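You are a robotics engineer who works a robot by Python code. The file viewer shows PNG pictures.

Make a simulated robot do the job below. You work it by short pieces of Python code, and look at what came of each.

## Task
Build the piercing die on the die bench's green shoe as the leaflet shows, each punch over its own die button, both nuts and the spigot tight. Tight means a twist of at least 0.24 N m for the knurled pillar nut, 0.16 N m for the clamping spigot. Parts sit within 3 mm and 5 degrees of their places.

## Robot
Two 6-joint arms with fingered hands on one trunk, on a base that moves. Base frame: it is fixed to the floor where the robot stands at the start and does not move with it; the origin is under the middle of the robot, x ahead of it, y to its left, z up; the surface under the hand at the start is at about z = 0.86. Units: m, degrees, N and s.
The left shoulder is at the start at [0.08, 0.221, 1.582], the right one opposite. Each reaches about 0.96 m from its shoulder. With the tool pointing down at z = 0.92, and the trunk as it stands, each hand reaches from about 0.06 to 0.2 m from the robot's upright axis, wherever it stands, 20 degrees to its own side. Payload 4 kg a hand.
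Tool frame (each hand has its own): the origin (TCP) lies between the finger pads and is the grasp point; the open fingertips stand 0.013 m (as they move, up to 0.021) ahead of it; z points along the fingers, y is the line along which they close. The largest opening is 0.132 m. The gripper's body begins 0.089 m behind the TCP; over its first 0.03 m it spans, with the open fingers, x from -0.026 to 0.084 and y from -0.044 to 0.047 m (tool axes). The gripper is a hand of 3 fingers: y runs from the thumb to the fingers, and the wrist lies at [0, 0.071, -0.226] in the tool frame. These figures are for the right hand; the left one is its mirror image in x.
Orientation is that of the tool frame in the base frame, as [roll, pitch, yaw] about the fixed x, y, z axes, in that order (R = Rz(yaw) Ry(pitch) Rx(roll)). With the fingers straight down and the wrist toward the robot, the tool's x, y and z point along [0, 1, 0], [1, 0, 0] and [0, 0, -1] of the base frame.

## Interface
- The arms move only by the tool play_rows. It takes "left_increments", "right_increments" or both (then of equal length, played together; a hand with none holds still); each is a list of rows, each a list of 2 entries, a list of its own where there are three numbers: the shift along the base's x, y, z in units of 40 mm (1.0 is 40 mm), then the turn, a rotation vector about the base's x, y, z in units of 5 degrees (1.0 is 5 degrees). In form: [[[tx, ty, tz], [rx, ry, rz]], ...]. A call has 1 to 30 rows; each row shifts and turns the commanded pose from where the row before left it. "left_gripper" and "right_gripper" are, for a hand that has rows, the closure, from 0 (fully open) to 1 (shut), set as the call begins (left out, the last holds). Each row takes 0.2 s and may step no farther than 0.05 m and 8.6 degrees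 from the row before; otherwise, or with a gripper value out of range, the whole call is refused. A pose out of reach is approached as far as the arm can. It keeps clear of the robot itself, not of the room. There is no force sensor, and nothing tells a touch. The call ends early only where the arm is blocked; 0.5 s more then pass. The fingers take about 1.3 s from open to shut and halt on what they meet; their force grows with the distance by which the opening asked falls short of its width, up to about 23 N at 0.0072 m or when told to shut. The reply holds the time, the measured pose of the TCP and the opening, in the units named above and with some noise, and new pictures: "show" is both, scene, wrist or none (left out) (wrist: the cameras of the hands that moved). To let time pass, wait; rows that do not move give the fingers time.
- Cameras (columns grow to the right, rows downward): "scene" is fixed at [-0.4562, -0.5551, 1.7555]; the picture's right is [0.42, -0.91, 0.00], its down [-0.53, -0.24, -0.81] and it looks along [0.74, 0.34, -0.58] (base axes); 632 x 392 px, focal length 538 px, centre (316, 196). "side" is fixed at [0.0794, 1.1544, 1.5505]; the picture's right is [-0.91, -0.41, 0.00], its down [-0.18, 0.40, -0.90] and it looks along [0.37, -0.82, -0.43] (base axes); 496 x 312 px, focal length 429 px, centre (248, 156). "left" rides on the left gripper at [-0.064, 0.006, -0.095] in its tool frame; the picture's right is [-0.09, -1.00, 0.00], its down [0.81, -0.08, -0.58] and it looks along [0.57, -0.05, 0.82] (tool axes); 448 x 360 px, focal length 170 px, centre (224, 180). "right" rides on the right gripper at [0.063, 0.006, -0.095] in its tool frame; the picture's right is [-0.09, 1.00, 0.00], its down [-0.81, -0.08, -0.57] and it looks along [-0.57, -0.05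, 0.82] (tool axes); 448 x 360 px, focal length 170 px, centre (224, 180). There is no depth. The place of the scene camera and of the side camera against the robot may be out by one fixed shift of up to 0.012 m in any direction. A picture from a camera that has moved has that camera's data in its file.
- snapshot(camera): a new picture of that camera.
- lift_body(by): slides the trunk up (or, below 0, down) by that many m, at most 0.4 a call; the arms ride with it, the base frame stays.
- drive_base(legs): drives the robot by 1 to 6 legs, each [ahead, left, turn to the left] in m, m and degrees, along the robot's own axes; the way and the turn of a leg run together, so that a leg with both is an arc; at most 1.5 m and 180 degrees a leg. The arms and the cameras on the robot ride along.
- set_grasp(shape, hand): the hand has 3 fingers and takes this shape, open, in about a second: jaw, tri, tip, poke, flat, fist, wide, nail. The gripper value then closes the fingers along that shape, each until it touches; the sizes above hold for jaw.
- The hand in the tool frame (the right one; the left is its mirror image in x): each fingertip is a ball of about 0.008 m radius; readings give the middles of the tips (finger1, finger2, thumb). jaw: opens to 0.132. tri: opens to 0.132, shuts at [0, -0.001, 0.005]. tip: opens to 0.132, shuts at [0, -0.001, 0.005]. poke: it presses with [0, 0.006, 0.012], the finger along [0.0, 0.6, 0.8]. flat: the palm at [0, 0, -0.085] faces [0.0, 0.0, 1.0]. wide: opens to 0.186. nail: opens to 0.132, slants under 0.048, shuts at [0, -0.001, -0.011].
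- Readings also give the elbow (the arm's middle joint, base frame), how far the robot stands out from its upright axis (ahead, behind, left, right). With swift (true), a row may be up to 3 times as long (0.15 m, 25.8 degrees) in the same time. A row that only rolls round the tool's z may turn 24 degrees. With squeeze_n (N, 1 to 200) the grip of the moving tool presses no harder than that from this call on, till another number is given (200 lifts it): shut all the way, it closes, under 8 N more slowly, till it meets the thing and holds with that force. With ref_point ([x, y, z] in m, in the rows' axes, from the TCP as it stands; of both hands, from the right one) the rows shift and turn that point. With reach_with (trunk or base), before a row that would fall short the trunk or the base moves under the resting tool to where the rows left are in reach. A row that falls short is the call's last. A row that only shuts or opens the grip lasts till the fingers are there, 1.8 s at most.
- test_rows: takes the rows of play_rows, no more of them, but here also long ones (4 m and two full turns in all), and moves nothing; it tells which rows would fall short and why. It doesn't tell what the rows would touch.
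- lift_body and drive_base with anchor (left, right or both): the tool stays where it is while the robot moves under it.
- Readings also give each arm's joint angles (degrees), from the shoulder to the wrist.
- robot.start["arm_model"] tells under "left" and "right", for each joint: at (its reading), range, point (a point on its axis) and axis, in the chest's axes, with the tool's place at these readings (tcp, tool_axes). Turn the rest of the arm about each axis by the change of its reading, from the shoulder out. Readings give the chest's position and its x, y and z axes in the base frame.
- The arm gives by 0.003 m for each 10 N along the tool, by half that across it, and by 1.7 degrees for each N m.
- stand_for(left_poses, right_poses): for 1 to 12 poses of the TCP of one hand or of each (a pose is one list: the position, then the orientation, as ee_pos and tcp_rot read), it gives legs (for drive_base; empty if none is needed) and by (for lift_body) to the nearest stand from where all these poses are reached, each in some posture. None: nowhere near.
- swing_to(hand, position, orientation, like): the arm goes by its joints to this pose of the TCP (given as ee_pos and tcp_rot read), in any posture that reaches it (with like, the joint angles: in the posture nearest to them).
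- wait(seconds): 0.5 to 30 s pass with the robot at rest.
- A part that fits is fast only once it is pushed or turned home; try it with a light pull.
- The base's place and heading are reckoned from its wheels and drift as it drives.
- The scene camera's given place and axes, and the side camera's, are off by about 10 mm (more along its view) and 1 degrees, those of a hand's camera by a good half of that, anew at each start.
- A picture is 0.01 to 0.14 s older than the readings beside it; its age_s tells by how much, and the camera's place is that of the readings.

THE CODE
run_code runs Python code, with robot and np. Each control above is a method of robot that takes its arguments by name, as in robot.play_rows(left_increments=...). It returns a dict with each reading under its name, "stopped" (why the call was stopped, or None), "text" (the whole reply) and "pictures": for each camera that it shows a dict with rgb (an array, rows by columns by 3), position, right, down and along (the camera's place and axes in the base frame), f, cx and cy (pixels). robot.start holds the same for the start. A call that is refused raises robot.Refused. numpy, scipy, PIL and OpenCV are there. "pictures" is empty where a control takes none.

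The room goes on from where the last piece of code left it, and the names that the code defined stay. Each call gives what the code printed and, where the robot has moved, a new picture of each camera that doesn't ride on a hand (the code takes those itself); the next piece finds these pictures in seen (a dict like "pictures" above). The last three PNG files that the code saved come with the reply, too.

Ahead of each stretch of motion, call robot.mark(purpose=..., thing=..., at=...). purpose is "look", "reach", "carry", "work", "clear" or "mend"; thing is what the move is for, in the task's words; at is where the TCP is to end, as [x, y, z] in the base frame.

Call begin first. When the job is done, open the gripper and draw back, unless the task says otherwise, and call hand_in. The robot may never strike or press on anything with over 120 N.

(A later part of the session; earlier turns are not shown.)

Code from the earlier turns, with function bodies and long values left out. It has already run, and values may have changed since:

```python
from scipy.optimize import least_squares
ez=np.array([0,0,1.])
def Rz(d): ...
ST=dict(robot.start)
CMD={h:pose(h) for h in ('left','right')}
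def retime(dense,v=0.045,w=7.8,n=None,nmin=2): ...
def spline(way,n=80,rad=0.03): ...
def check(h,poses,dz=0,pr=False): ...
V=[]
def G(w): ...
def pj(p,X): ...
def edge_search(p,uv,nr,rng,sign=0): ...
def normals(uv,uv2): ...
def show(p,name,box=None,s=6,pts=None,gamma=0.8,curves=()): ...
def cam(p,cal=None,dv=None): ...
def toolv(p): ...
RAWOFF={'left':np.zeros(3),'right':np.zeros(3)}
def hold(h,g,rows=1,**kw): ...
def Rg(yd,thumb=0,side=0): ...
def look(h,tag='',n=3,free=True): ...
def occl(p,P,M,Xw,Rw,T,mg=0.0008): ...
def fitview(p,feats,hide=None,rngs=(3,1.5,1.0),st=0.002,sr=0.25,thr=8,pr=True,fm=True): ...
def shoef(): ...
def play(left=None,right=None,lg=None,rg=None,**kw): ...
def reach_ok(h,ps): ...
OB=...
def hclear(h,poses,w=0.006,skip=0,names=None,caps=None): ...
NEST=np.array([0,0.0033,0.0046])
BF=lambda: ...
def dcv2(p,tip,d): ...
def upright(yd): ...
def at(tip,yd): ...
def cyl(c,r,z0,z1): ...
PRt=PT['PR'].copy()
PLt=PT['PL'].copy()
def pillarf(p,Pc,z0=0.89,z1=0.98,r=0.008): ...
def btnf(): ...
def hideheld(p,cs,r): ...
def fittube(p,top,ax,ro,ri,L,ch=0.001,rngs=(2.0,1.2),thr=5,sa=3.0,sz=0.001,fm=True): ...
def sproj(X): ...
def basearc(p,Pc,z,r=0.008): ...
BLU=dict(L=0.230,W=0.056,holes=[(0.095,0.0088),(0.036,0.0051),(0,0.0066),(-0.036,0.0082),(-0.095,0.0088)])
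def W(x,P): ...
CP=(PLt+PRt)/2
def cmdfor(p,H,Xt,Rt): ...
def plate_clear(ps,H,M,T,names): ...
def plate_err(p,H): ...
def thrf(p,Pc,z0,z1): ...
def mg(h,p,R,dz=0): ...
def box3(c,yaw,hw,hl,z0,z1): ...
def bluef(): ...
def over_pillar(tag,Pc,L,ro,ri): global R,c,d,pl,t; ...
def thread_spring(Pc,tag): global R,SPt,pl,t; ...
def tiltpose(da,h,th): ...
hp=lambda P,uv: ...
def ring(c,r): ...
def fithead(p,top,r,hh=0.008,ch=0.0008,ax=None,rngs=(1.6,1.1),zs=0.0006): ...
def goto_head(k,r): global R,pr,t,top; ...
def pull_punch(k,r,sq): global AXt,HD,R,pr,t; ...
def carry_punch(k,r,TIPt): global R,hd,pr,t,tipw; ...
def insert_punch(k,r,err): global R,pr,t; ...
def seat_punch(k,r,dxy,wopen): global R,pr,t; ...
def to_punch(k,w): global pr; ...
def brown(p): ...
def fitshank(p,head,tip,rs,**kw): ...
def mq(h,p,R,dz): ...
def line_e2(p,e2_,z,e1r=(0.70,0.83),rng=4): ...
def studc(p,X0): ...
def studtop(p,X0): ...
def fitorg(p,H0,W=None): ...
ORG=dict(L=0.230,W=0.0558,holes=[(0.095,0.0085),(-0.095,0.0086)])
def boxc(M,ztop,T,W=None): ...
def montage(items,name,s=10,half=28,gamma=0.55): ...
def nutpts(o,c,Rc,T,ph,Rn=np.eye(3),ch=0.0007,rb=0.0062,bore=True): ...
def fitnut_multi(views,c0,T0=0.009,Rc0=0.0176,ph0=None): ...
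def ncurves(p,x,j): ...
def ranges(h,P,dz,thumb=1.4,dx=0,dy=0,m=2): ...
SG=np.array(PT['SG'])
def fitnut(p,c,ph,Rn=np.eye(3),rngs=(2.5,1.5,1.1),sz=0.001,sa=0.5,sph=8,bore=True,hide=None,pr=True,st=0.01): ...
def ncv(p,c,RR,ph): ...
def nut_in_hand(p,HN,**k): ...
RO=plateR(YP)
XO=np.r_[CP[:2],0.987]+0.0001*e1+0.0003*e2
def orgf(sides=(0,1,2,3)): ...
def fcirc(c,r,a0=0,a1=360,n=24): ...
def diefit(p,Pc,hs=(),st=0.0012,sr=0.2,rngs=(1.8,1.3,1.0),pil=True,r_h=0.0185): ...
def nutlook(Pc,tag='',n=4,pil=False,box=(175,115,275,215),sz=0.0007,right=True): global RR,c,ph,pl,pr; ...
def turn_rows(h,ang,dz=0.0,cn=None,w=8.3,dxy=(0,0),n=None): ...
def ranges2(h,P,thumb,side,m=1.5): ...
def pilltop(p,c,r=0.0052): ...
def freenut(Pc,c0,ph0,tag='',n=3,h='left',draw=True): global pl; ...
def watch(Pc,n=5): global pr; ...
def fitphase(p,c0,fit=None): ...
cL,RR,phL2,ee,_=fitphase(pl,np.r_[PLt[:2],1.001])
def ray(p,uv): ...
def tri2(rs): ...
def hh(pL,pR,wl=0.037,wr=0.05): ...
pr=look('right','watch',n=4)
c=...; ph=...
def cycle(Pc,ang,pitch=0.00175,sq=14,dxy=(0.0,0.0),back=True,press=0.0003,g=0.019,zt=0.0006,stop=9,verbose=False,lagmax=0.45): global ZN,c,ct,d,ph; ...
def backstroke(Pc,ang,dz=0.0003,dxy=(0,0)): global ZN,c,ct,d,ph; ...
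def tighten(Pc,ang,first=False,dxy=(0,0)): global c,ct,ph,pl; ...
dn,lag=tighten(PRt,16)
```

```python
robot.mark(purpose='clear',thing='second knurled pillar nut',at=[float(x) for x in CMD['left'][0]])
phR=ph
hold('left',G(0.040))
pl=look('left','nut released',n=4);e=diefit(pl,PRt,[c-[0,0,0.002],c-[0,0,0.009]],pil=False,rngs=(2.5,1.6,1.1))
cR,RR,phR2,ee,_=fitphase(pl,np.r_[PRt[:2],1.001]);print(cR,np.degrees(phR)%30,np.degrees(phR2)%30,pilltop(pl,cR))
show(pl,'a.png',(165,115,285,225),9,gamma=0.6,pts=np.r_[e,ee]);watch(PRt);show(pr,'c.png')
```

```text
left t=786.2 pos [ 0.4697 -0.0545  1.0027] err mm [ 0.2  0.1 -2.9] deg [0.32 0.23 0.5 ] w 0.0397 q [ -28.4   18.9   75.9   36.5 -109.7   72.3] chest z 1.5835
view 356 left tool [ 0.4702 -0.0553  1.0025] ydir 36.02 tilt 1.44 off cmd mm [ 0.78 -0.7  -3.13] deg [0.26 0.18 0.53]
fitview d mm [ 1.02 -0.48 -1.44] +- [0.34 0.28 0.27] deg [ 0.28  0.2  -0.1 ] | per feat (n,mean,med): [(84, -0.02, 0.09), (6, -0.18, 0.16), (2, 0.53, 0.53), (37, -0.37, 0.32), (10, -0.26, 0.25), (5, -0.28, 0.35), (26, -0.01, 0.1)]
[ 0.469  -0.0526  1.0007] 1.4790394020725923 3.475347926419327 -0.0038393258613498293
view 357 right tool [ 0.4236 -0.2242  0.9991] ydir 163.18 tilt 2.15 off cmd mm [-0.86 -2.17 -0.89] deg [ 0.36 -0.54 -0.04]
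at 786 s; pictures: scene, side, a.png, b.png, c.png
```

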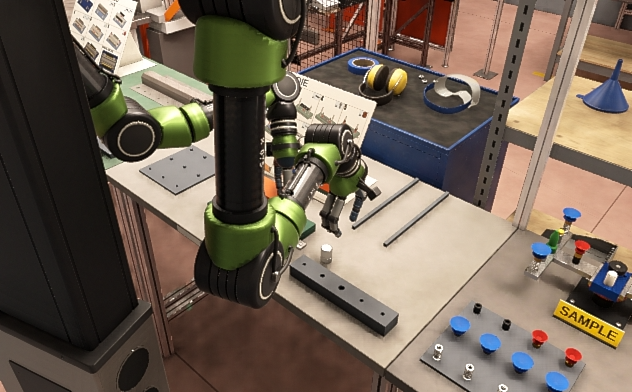

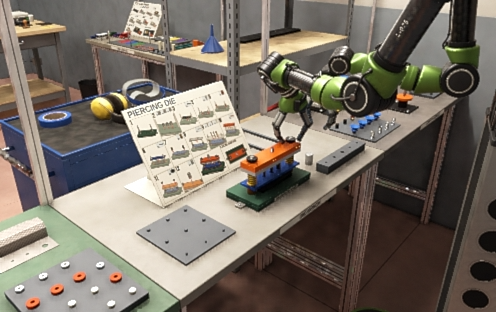

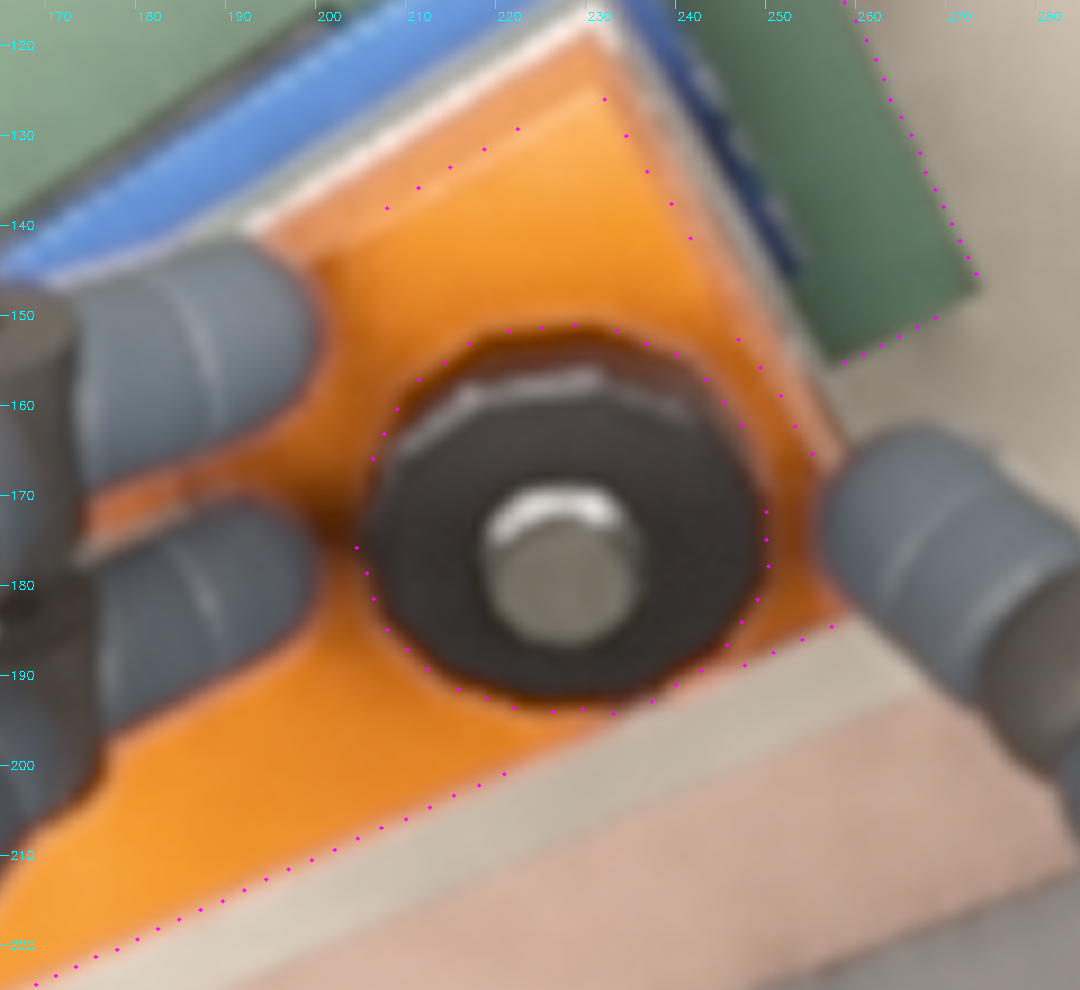

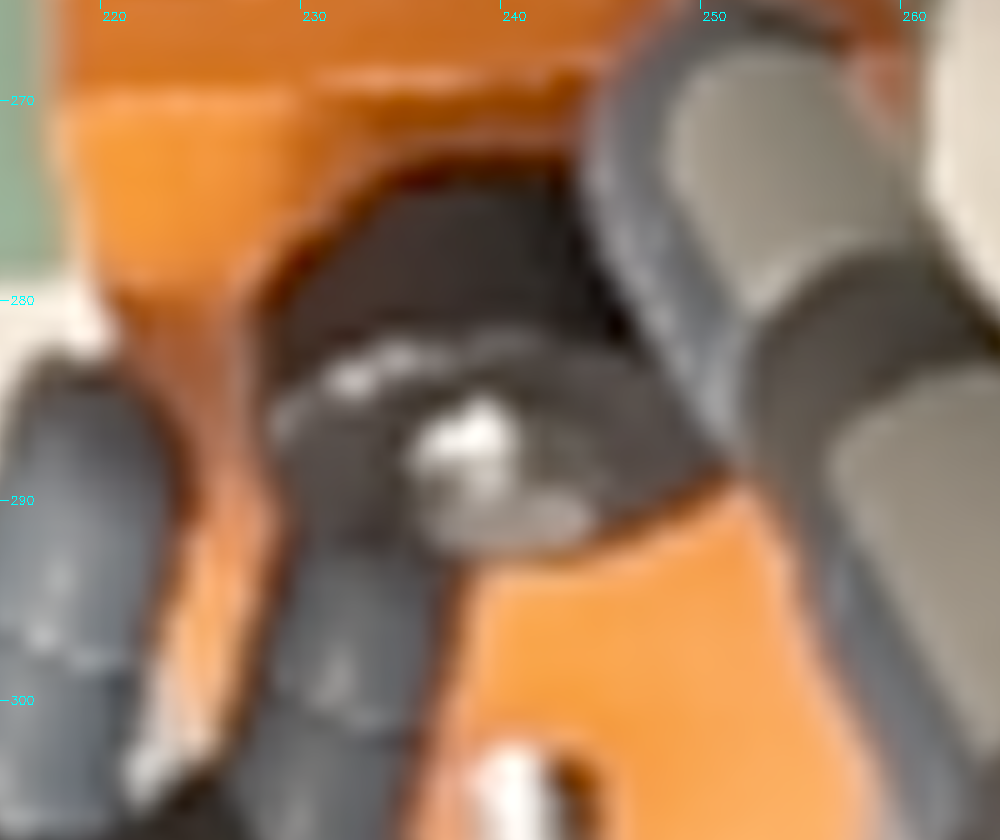

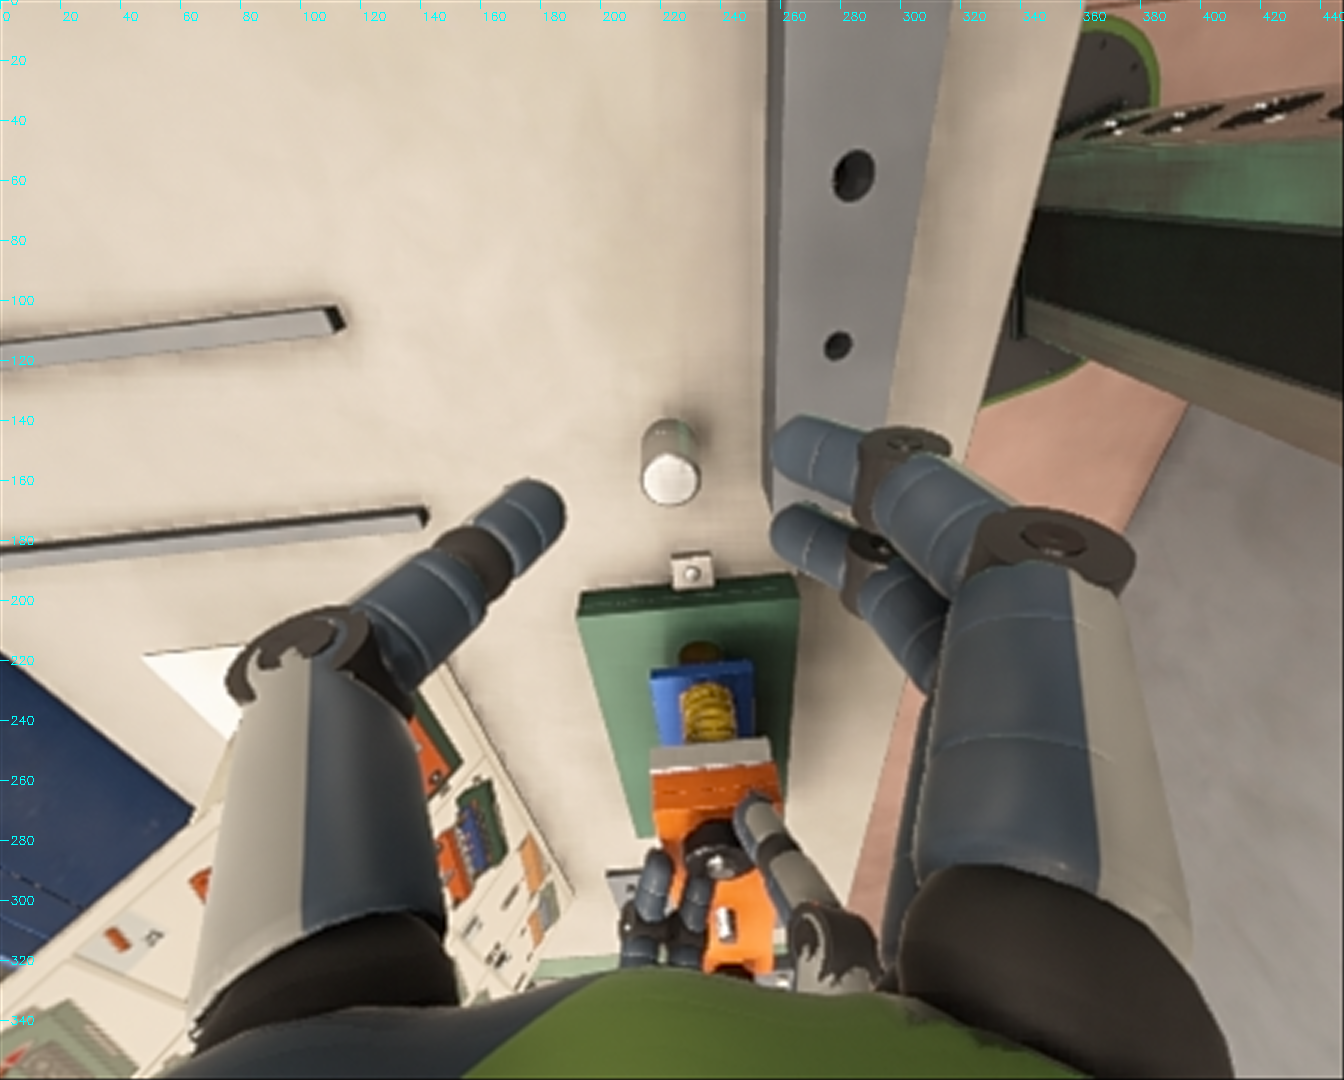

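```python
c=cR;ph=phR2;t,R=toolv(pl);ct=R.T@(c-t);print(ct)
err=R@(ct-[0.0016,0.0009,0.0002])
robot.mark(purpose='work',thing='second knurled pillar nut',at=[float(x) for x in CMD['left'][0]])
L=turn_rows('left',42.5,err[2],dxy=err[:2]*0.8);play(left=L,lg=G(0.037))
ph1=ph;c,ph,ct,d=freenut(PRt,np.r_[PRt[:2],1.0008],ph,'back');print('moved',np.degrees(ph-ph1))
dn,lag=tighten(PRt,22,True)
```

```text
[ 0.0033 -0.0002  0.0008]
left t=788.1 pos [ 0.4695 -0.0554  1.0021] err mm [ 0.3 -2.  -2.9] deg [-0.27  0.16  0.5 ] w 0.0366 q [-27.7  11.1  86.6  37.2 -86.1 107.3] chest z 1.5835
view 358 left tool [ 0.4698 -0.0555  1.0016] ydir 78.47 tilt 1.14 off cmd mm [ 0.59 -2.15 -3.4 ] deg [-0.23  0.18  0.47]
fitview d mm [ 0.45  0.15 -1.47] +- [0.32 0.3  0.31] deg [ 0.33  0.16 -0.05] | per feat (n,mean,med): [(84, -0.05, 0.12), (12, 0.02, 0.01), (20, -0.27, 0.25), (11, -0.32, 0.37), (52, -0.06, 0.12), (20, -0.08, 0.12)]
nut top [ 0.4685 -0.0535  0.9996] tool [1.6 0.9 0.8] axis [ 0.001 -0.     1.   ] ph 4.0 n 34 med 0.06
pillar end under nut top -4.18 mm tool-cmd [ 0.79 -1.39 -4.64] nut-pillar [-0.84 -0.98]
moved 0.5388255161294693
left t=790.4 pos [ 0.4716 -0.0565  1.0018] err mm [ 3.  -2.7 -3.2] deg [-0.06 -0.08  0.7 ] w 0.0212 q [-27.6  15.1  81.3  38.9 -98.4  89.3] chest z 1.5834
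view 359 left tool [ 0.4718 -0.0572  1.001 ] ydir 56.71 tilt 1.45 off cmd mm [ 3.17 -3.38 -4.02] deg [ 0.   -0.08  0.7 ]
fitview d mm [ 0.51  0.39 -0.4 ] +- [0.31 0.24 0.32] deg [ 0.1   0.23 -0.02] | per feat (n,mean,med): [(84, -0.03, 0.12), (14, 0.01, 0.0), (40, -0.11, 0.13), (7, 0.06, 0.24), (60, -0.16, 0.13), (2, 0.3, 0.3), (12, -0.26, 0.19)]
hand turned 21.7 nut turned 7.7 yawlag 0.68 top 1.0003 depth -4.01 ct [4.8 1.8 0.6] [[-11.7, 13.3, 2.5], [12.4, 17.6, 5.1], [-0.2, -15.7, 1.9]]
at 790 s; pictures: scene, side, a.png
```

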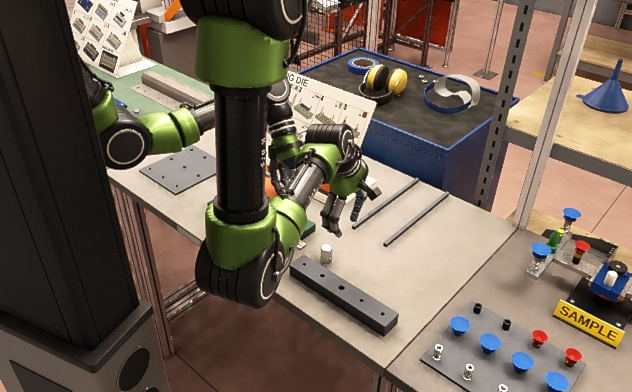

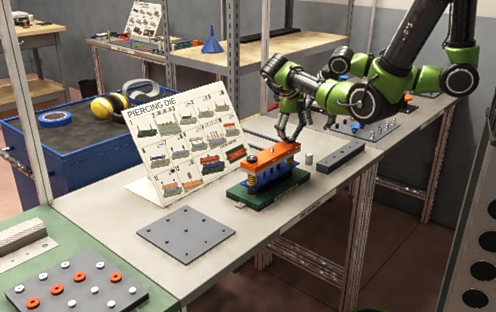

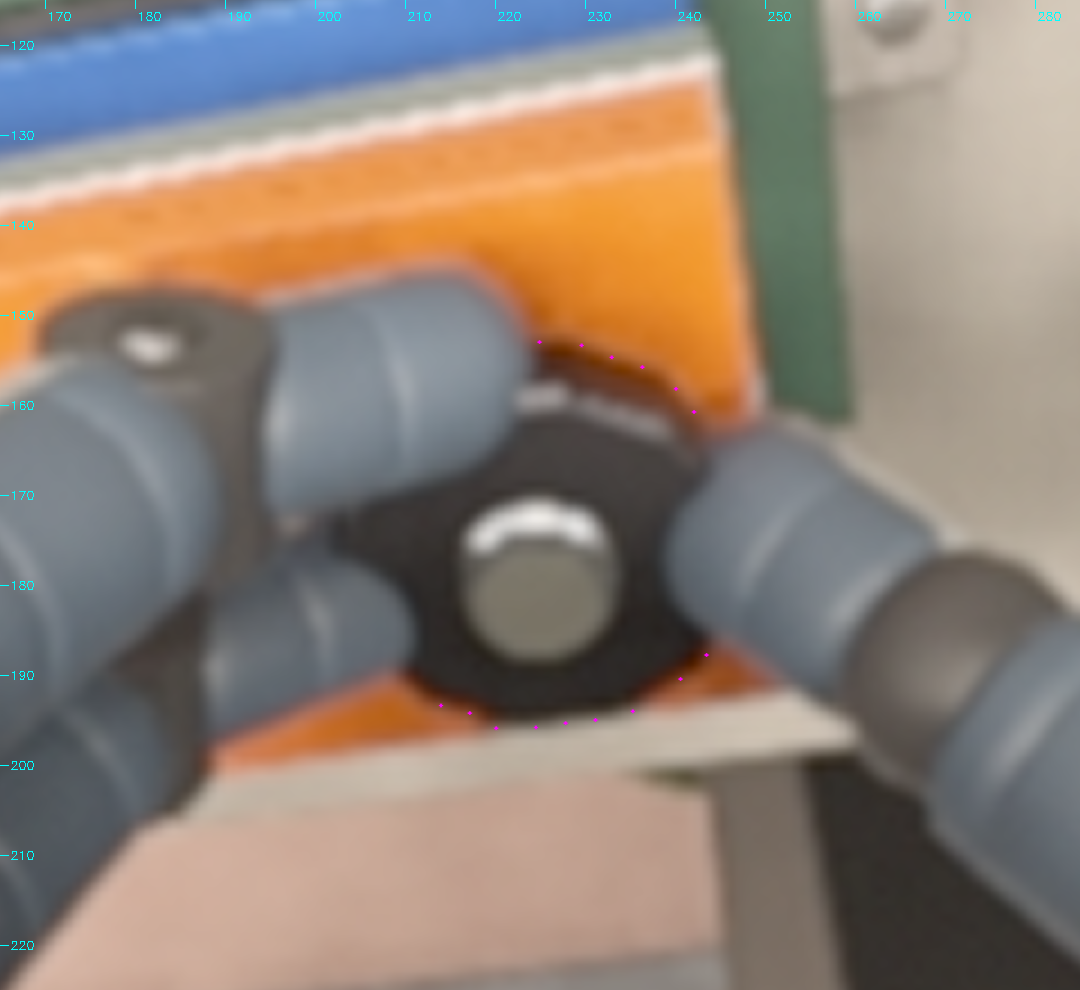

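```python
dn,lag=tighten(PRt,22)
```

```text
left t=792.0 pos [ 0.4707 -0.0602  1.002 ] err mm [ 2.8 -6.2 -3. ] deg [-0.11  0.16  1.2 ] w 0.0208 q [ -28.4   18.9   75.7   36.6 -109.8   71.6] chest z 1.5821
view 360 left tool [ 0.4705 -0.0588  1.0015] ydir 35.24 tilt 1.25 off cmd mm [ 2.61 -4.78 -3.5 ] deg [-0.09  0.13  1.24]
fitview d mm [ 0.03  0.52 -0.86] +- [0.49 0.27 0.27] deg [ 0.13  0.05 -0.06] | per feat (n,mean,med): [(84, 0.03, 0.12), (7, -0.13, 0.15), (5, 0.1, 0.1), (28, -0.27, 0.27), (8, -0.23, 0.31), (1, -0.93, 0.93), (18, -0.01, 0.06)]
hand turned 21.5 nut turned 14.1 yawlag 1.18 top 1.0002 depth -4.00 ct [5.9 1.5 0.6] [[-12.4, 11.2, 3.1], [12.2, 18.9, 4.3], [-0.2, -15.7, 1.9]]
at 792 s; pictures: scene, side, a.png
```

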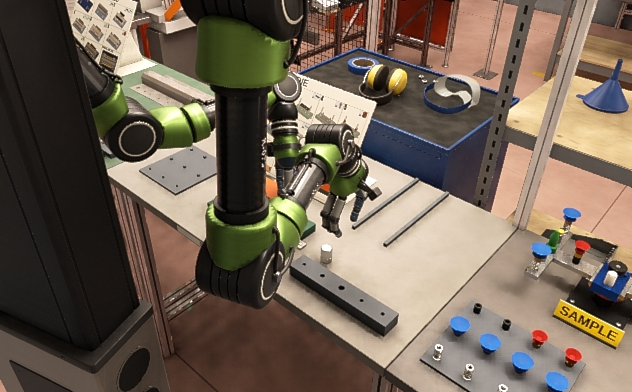

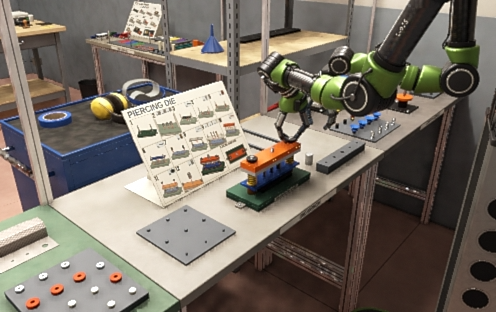

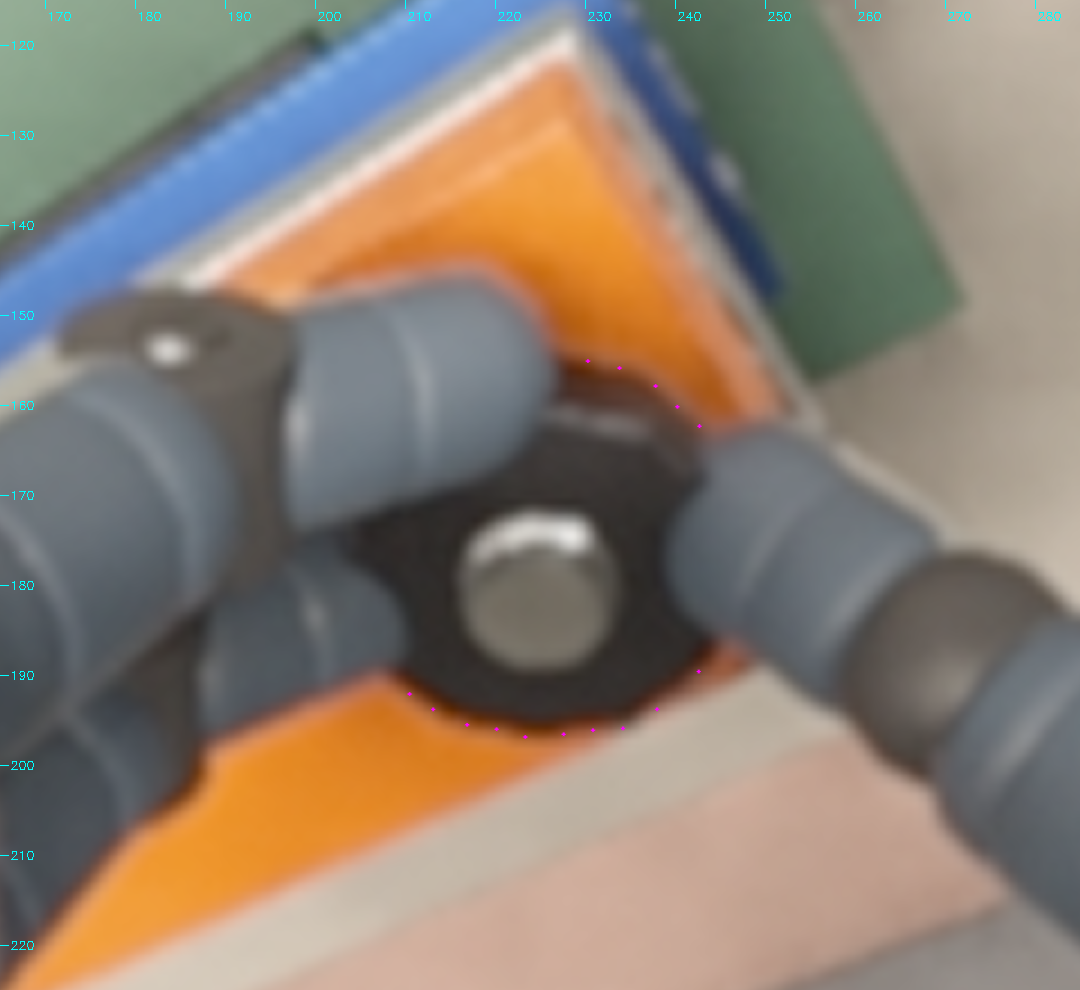

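```python
robot.mark(purpose='clear',thing='second knurled pillar nut',at=[float(x) for x in CMD['left'][0]])
phR=ph;q_before=np.array(ST['left_joints']) if 'left_joints' in ST else None
print([k for k in ST])
hold('left',G(0.042))
pl=look('left','nut released',n=4);e=diefit(pl,PRt,[c-[0,0,0.002],c-[0,0,0.009]],pil=False,rngs=(2.5,1.6,1.1))
cR,RR,phR2,ee,_=fitphase(pl,np.r_[PRt[:2],1.001]);print(cR,np.degrees(phR)%30,np.degrees(phR2)%30,pilltop(pl,cR))
show(pl,'a.png',(165,115,285,225),9,gamma=0.6,pts=np.r_[e,ee])
```

```text
['stopped', 'text', 'time', 'left_ee_pos', 'left_tcp_rot', 'left_grip_width', 'left_shape', 'left_fingertips', 'left_joint angles', 'left_elbow', 'right_ee_pos', 'right_tcp_rot', 'right_grip_width', 'right_shape', 'right_fingertips', 'right_joint angles', 'right_elbow', "left joints allow a turn about the tool's z of", 'trunk travel left (down, up)', 'robot x, y, heading', 'stands out', 'chest position', 'chest axes']
left t=793.2 pos [ 0.468  -0.0531  1.0013] err mm [ 0.1  0.9 -3.7] deg [0.14 0.33 0.4 ] w 0.0428 q [ -28.4   18.9   75.6   36.3 -110.5   71.1] chest z 1.5824
view 361 left tool [ 0.468  -0.0531  1.0007] ydir 34.41 tilt 1.26 off cmd mm [ 0.07  0.85 -4.29] deg [0.15 0.31 0.42]
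fitview d mm [ 1.16 -0.62 -0.39] +- [0.34 0.26 0.26] deg [0.37 0.15 0.05] | per feat (n,mean,med): [(84, -0.01, 0.09), (6, -0.22, 0.22), (1, 0.66, 0.66), (37, -0.3, 0.28), (13, -0.2, 0.2), (5, -0.36, 0.46), (26, -0.02, 0.04)]
[ 0.4688 -0.0525  1.0004] 12.153313128285982 9.472211561533584 -0.004112860720045131
at 793 s; pictures: scene, side, a.png
```

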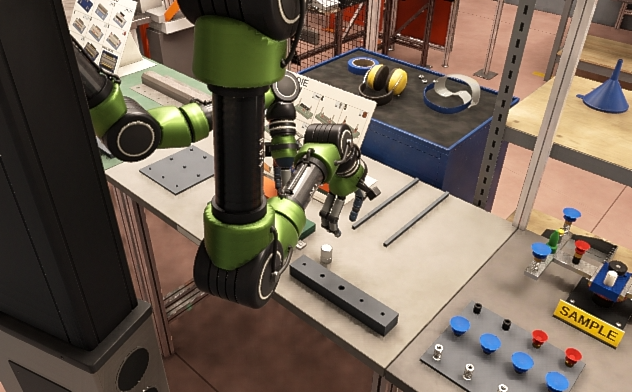

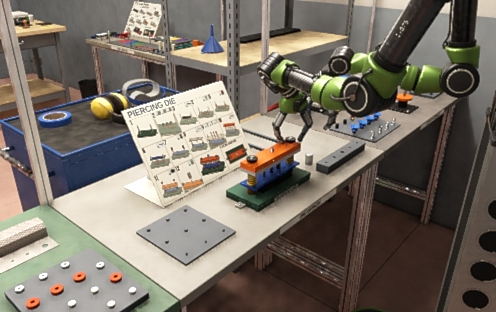

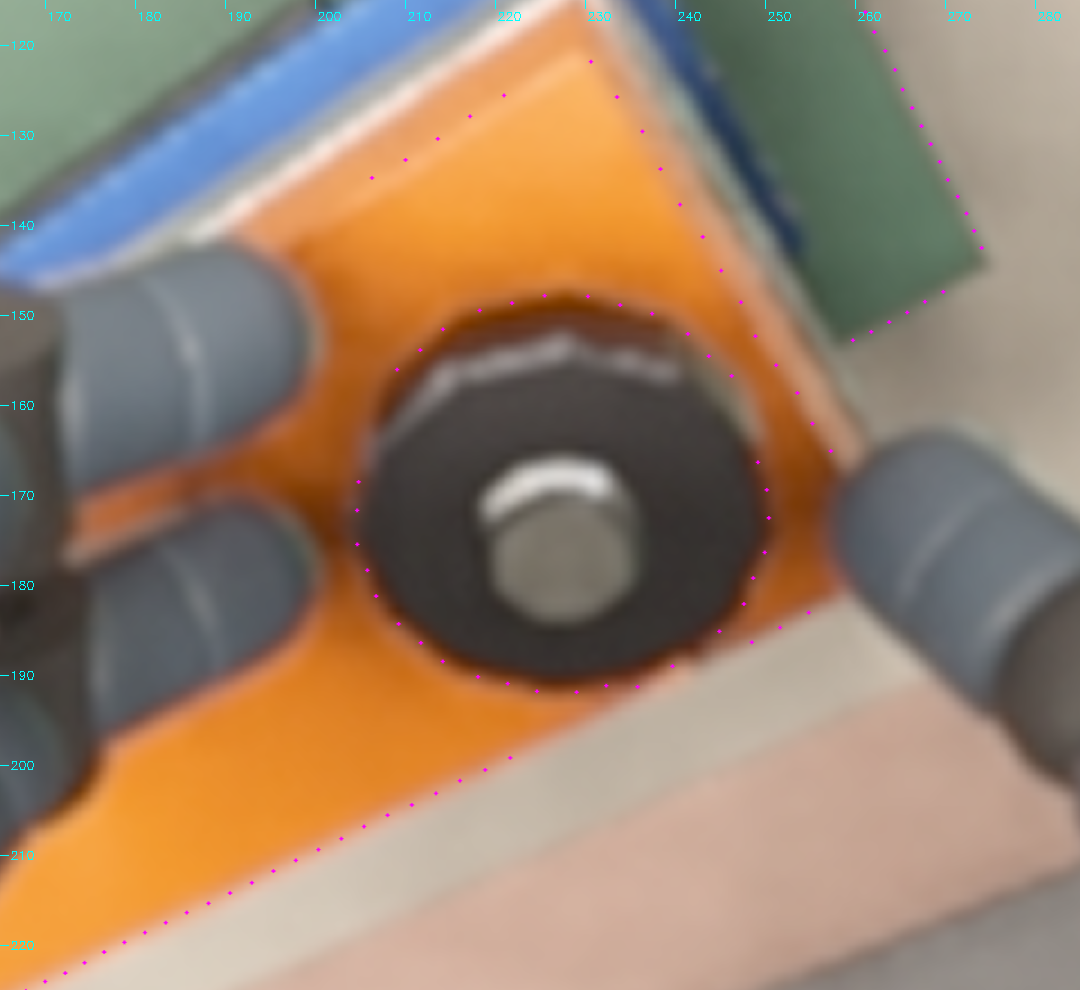

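```python
pr=look('right','spigot',n=8);pr['dv']=V[357]['dv'].copy()
e=fitview(pr,shoef()+BF(),hide=lambda P,uv:occl(pr,P,dict(ORG,holes=[]),XO,RO,0.031,0.001)|occl(pr,P,dict(BLU,holes=[]),np.r_[CP[:2],0.9165],RO,0.008,0.001),rngs=(1.8,1.3,1))
cs,ds,es,uv=fittube(pr,SG,-ez,0.0125,0,0.039,ch=0.001,sa=0.3,sz=0.001)
show(pr,'a.png',(205,132,243,175),22,gamma=0.9,pts=es)
show(V[306],'b.png',(190,35,232,80),22,gamma=1.2)
for yd in(130,140,150,163,175):
    Rt=Rg(yd,2.5);tt=np.r_[SG[:2],0.890]-Rt@NEST
    print(yd,mq('right',tt,Rt,0),hclear('right',[(tt,Rt)],w=0.031,names=['block','table','clamp','shoe','rail','rail2']))
print(ranges2('right',np.r_[CP[:2],1.017],2.5,0))
```

```text
view 362 right tool [ 0.4226 -0.2234  0.9996] ydir 163.24 tilt 2.14 off cmd mm [-1.85 -1.38 -0.4 ] deg [ 0.32 -0.52  0.02]
fitview d mm [ 0.64  1.66 -0.63] +- [0.65 0.57 0.71] deg [-0.04  0.01 -0.  ] | per feat (n,mean,med): [(84, 0.03, 0.12), (80, -0.05, 0.13), (4, 0.23, 0.26), (40, -0.03, 0.12), (45, -0.01, 0.14), (39, 0.04, 0.25), (80, -0.05, 0.13), (40, -0.03, 0.12)]
tube top [ 0.4383 -0.1804  0.9005] axis [-0.003 -0.023 -1.   ] [(19, 0.01), (23, 0.06), (10, -0.39)]
130 (46, 4, 88) {'block': (np.float64(10.7), 3), 'table': (np.float64(19.4), 36)}
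140 (52, 4, 89) {'block': (np.float64(10.2), 4), 'table': (np.float64(19.4), 36)}
150 (45, 5, 90) {'block': (np.float64(10.5), 4), 'table': (np.float64(19.4), 36)}
163 (29, 5, 91) {'block': (np.float64(12.0), 4), 'table': (np.float64(19.4), 36)}
175 (11, 5, 92) {'block': (np.float64(10.6), 22), 'table': (np.float64(19.4), 36)}
(np.float64(97.0), np.float64(204.0), np.float64(107.0))
at 793 s; pictures: a.png, b.png
```

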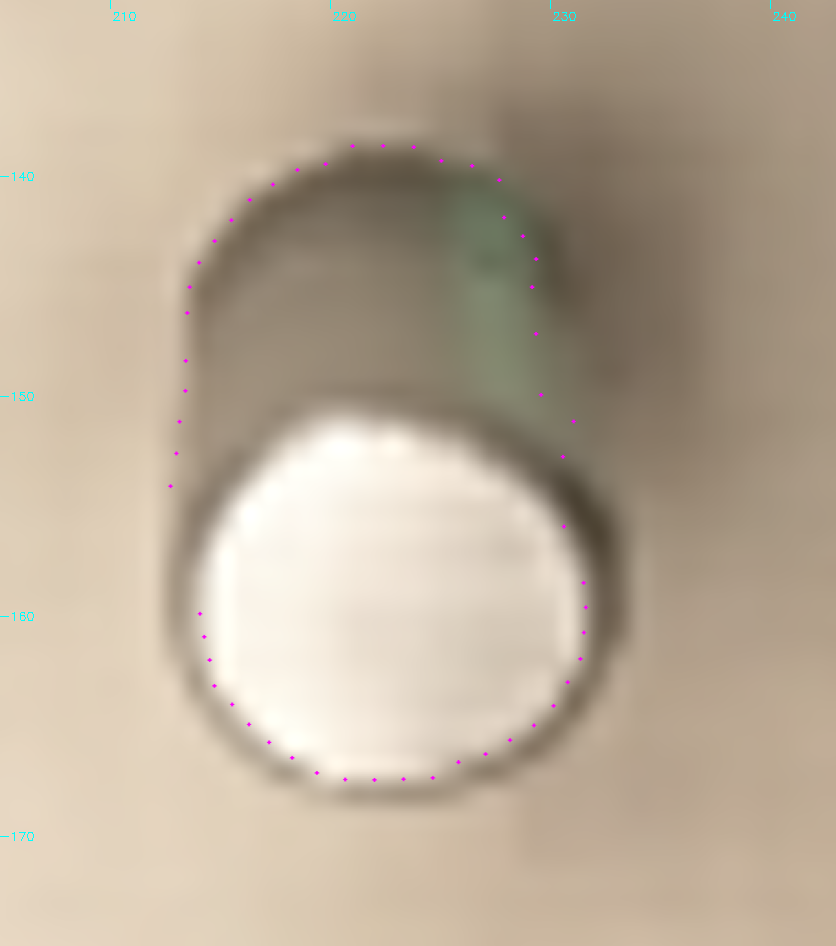

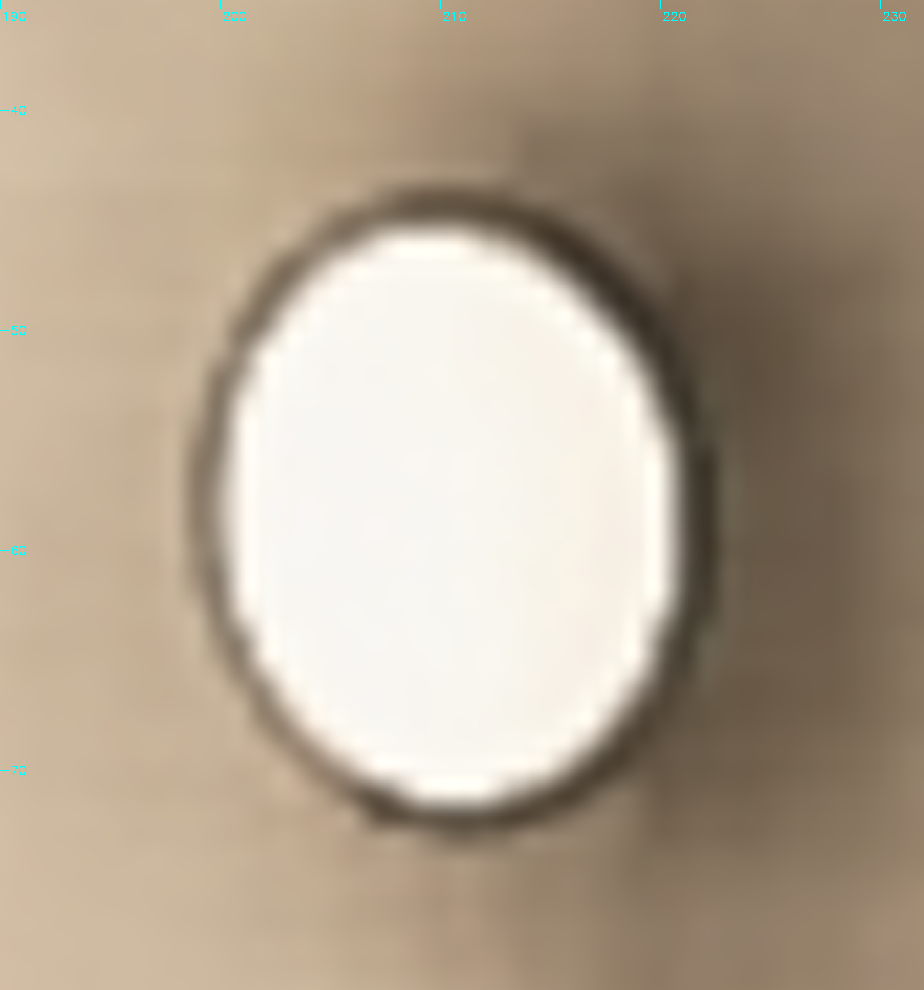

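```python
sh=np.array([0.0,0.0,-0.0035]);CMD['left']=(CMD['left'][0]+sh,Rz(0.4)@CMD['left'][1]);RAWOFF['left']=RAWOFF['left']+sh
OB['nutR']=cyl(PRt,0.017,0.987,1.001);OB.pop('nut1',None);OB.pop('peg',None)
Rn=Rg(115.2,1.4);tl=np.r_[PLt[:2],1.0004]-Rn@[0.0016,0.0009,0.0004]+[0.0003,0.001,0]
c0,R0=CMD['left']
way=[(c0+[0,0,0.032],Rg(40,1.4)),(np.r_[CP[:2],1.046],Rg(82,1.4)),(tl+[0,0,0.04],Rg(112,1.4)),(tl+[0,0,0.018],Rn)]
L=retime(spline([CMD['left']]+way,rad=0.02),v=0.03,w=8.2);n=len(L)
Rs=Rg(163.2,2.5);tr=np.r_[cs[:2],0.917]-Rs@NEST+[0.001,0.0015,0]
Rr=retime(spline([CMD['right'],(tr+[0,0,0.035],Rs),(tr,Rs)],rad=0.02),n=n-3);Rr=[CMD['right']]*3+Rr
print(n,check('left',L),reach_ok('left',L),reach_ok('right',Rr),hclear('left',L,w=0.04),hclear('right',Rr,w=0.031),min(hh(a,b)[0] for a,b in zip(L,Rr)))
robot.mark(purpose='reach',thing='first knurled pillar nut and clamping spigot',at=[float(x) for x in tl])
play(left=L,right=Rr,lg=G(0.039),rg=G(0.031))
c,ph,ct,d=freenut(PLt,np.r_[PLt[:2],1.0005],phL2,'PL again')
pr=look('right','spigot pre',n=4);show(pr,'b.png',(170,115,280,215),9,gamma=0.9)
```

```text
13 4.065290757522973 True True {'nutR': (np.float64(4.9), 0), 'nutL': (np.float64(9.0), 36), 'orange': (np.float64(11.3), 36), 'PR': (np.float64(14.2), 0), 'PL': (np.float64(15.6), 36), 'stud': (np.float64(27.4), 0), 'white': (np.float64(29.9), 36)} {'spigot': (np.float64(10.6), 0)} 0.08986823861495889
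left t=796.3 pos [0.5273 0.1305 1.0179] err mm [ 1.1  0.9 -0.9] deg [-0.04  0.09 -0.1 ] w 0.0392 q [ -4.4   5.9  96.   33.3 -82.  120.6] chest z 1.5824
right t=796.3 pos [ 0.4416 -0.1819  0.9191] err mm [-1.  -2.  -2.4] deg [ 0.36 -0.53 -0.  ] w 0.0304 q [ -10.6  -11.1   97.8  -20.1  -53.6 -145.3] chest z 1.5824
view 363 left tool [0.5278 0.1297 1.0175] ydir 115.12 tilt 1.44 off cmd mm [ 1.58  0.16 -1.23] deg [-0.01  0.1  -0.08]
fitview d mm [-0.29  0.42  0.32] +- [0.58 0.28 0.39] deg [-0.23  0.09  0.15] | per feat (n,mean,med): [(84, 0.03, 0.02), (3, -0.12, 0.08), (26, 0.58, 0.84), (2, -0.05, 0.05), (1, -0.95, 0.95), (11, -0.24, 0.3), (56, -0.03, 0.2)]
nut top [0.5234 0.1281 1.    ] tool [ 4.2 -0.1 18.1] axis [-0. -0.  1.] ph 13.8 n 35 med 0.05
pillar end under nut top -4.20 mm tool-cmd [ 1.22  0.05 -0.7 ] nut-pillar [-0.63 -0.62]
view 364 right tool [ 0.4416 -0.1813  0.9201] ydir 163.17 tilt 2.12 off cmd mm [-1.03 -1.43 -1.4 ] deg [ 0.31 -0.54 -0.05]
at 796 s; pictures: scene, side, a.png, b.png
```

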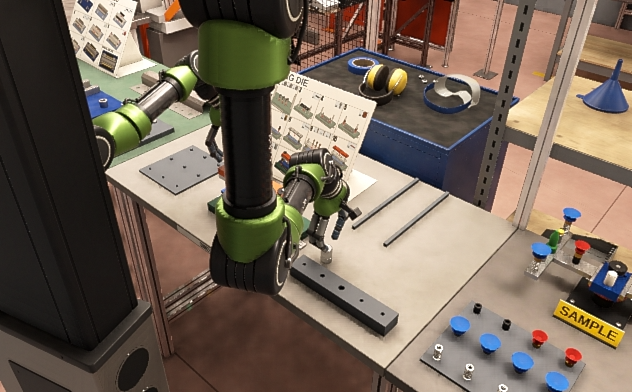

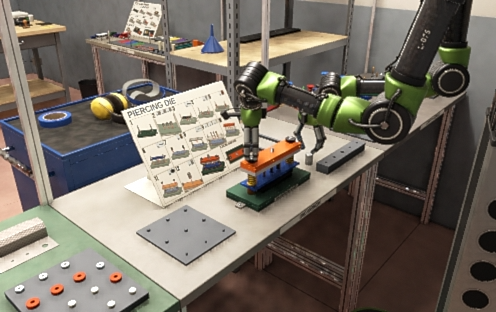

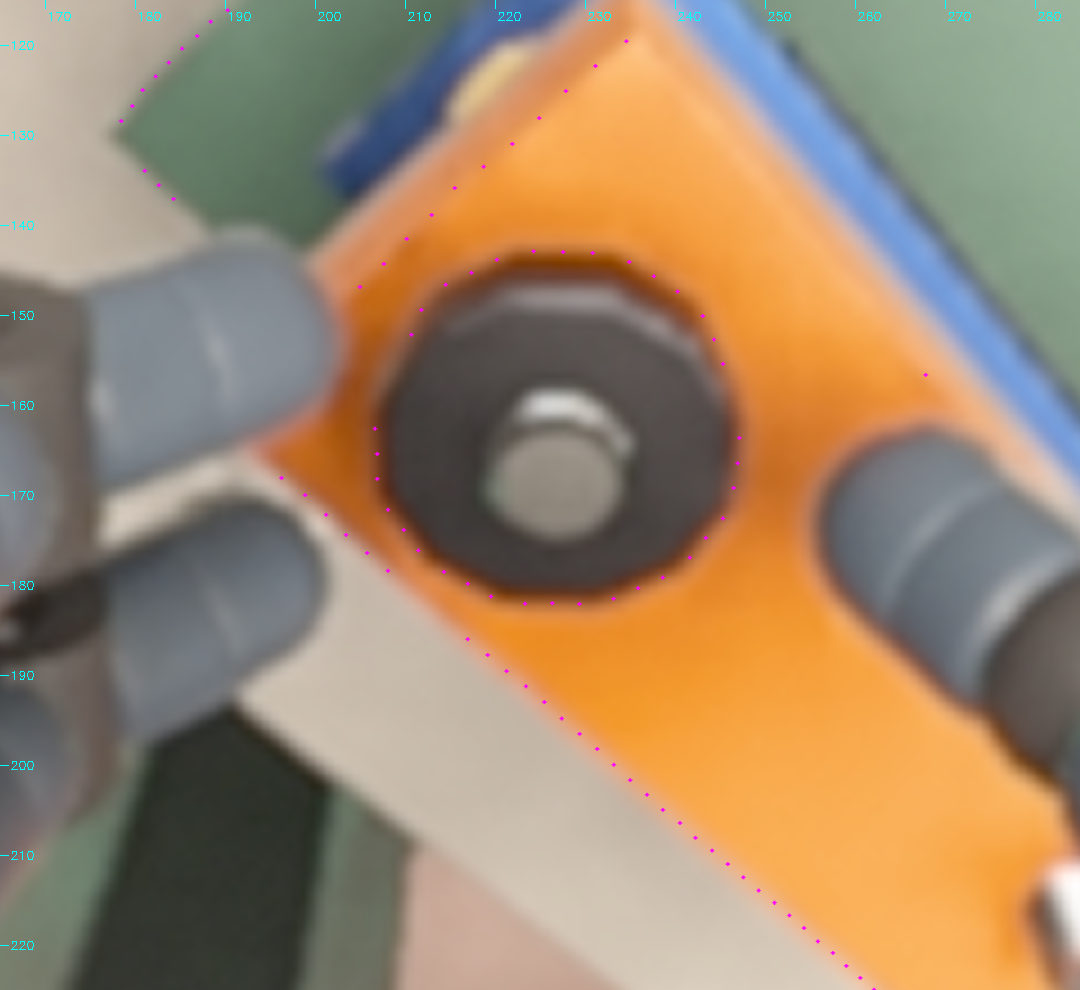

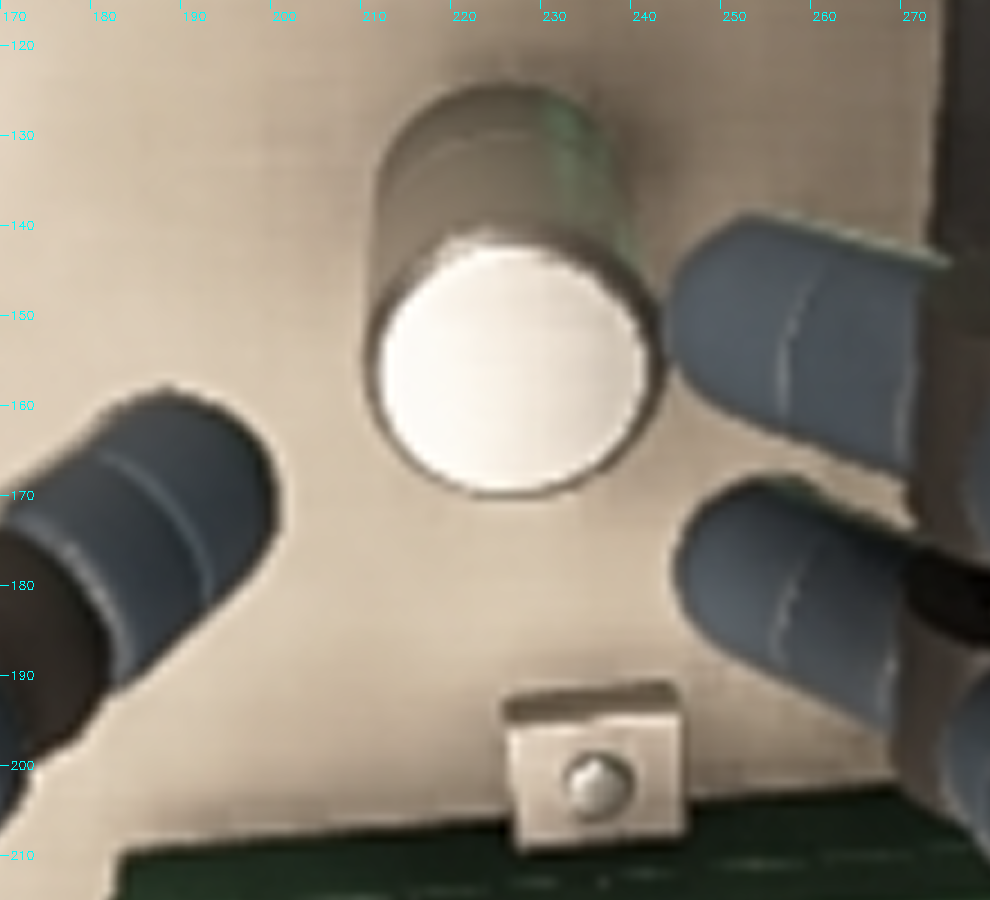

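```python
def fitspig(p,top,ax=-ez,rt=0.0116,ro=0.013,L=0.0395,rngs=(2.5,1.5,1.1),sa=0.5,sz=0.001,bottom=True,pr=True,freer=False,st=0.01):
    top=np.array(top,float);ax=np.array(ax,float);o=cam(p)[0]
    def model(x):
        c=top+x[:3];u0=np.cross(ax,[0.3,0.9,0.1]);u0/=np.linalg.norm(u0);d=ax+x[3]*u0+x[4]*np.cross(ax,u0);d/=np.linalg.norm(d)
        m=(o-c)-d*((o-c)@d);D=np.linalg.norm(m);m/=D;n=np.cross(d,m);P=[];T=[];I=[];N=[]
        def add(s,r,aa,i):
            for a in aa:rad=np.cos(a)*m+np.sin(a)*n;P.append(c+s*d+r*rad);T.append(-np.sin(a)*m+np.cos(a)*n);I.append(i);N.append(rad)
        add(0,rt+x[5],np.linspace(0.7,2*np.pi-0.7,30),0);da=np.arccos(ro/D)
        if bottom:add(L-0.0007,ro+x[6],np.linspace(-da+.15,da-.15,17),1)
        return np.array(P),np.array(T),np.array(I),np.array(N),c,d
    x=np.zeros(7)
    for rng in rngs:
        P,T,I,N=model(x)[:4];uv=pj(p,P);nr=normals(uv,pj(p,P+1e-4*T));nr*=np.sign(((pj(p,P+1e-4*N)-uv)*nr).sum(1))[:,None]
        e,m,ok=edge_search(p,uv,nr,rng);e0,m0,ok0=edge_search(p,uv,nr,rng,sign=-1);k=I==0;e[k],m[k],ok[k]=e0[k],m0[k],ok0[k];ok&=m>6
        sr=0.002 if freer else 1e-6
        s=least_squares(lambda y:np.r_[np.sum((pj(p,model(y)[0][ok])-e[ok])*nr[ok],1),0.3*y[:2]/st,0.3*y[2]/sz,0.3*y[3:5]/np.radians(sa),0.3*y[5:]/sr],x,loss='cauchy',f_scale=0.35,x_scale=[1e-3]*3+[.02]*2+[1e-3]*2);x=s.x
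    P,T,I,N,c,d=model(x);r=s.fun[:ok.sum()];t,R=toolv(p)
    if pr:print('spigot top',np.round(c,4),'tool',np.round(R.T@(c-t)*1e3,1),'axis',np.round(d,3),'r',np.round((x[5:]+[rt,ro])*1e3,2),[(int((I[ok]==i).sum()),round(float(np.median(abs(r[I[ok]==i]))),2)) for i in range(2) if (I[ok]==i).any()])
    return c,d,e[ok]
e=fitview(pr,shoef()+BF(),hide=lambda P,uv:occl(pr,P,dict(ORG,holes=[]),XO,RO,0.031,0.001)|occl(pr,P,dict(BLU,holes=[]),np.r_[CP[:2],0.9165],RO,0.008,0.001),rngs=(1.8,1.3,1))
for p in(V[362],pr):cs,ds,es=fitspig(p,np.r_[cs[:2],0.9006],sa=0.2,sz=0.0002,freer=True)
show(pr,'b.png',(200,118,250,178),16,gamma=0.9,pts=es)
```

```text
fitview d mm [0.37 1.48 0.47] +- [0.34 0.32 0.41] deg [0.   0.06 0.04] | per feat (n,mean,med): [(84, 0.02, 0.12), (62, -0.05, 0.12), (3, 0.27, 0.15), (35, -0.01, 0.14), (26, 0.03, 0.13), (30, 0.04, 0.13), (62, -0.05, 0.12), (35, -0.01, 0.14)]
spigot top [ 0.438  -0.1801  0.9006] tool [-43.5  -5.7  98.5] axis [-0.001 -0.    -1.   ] r [11.71 13.38] [(30, 0.1), (16, 0.19)]
spigot top [ 0.4381 -0.1798  0.9006] tool [ 1.2  2.8 20. ] axis [-0.012  0.005 -1.   ] r [11.74 13.81] [(30, 0.11), (15, 0.08)]
at 796 s; pictures: b.png
```

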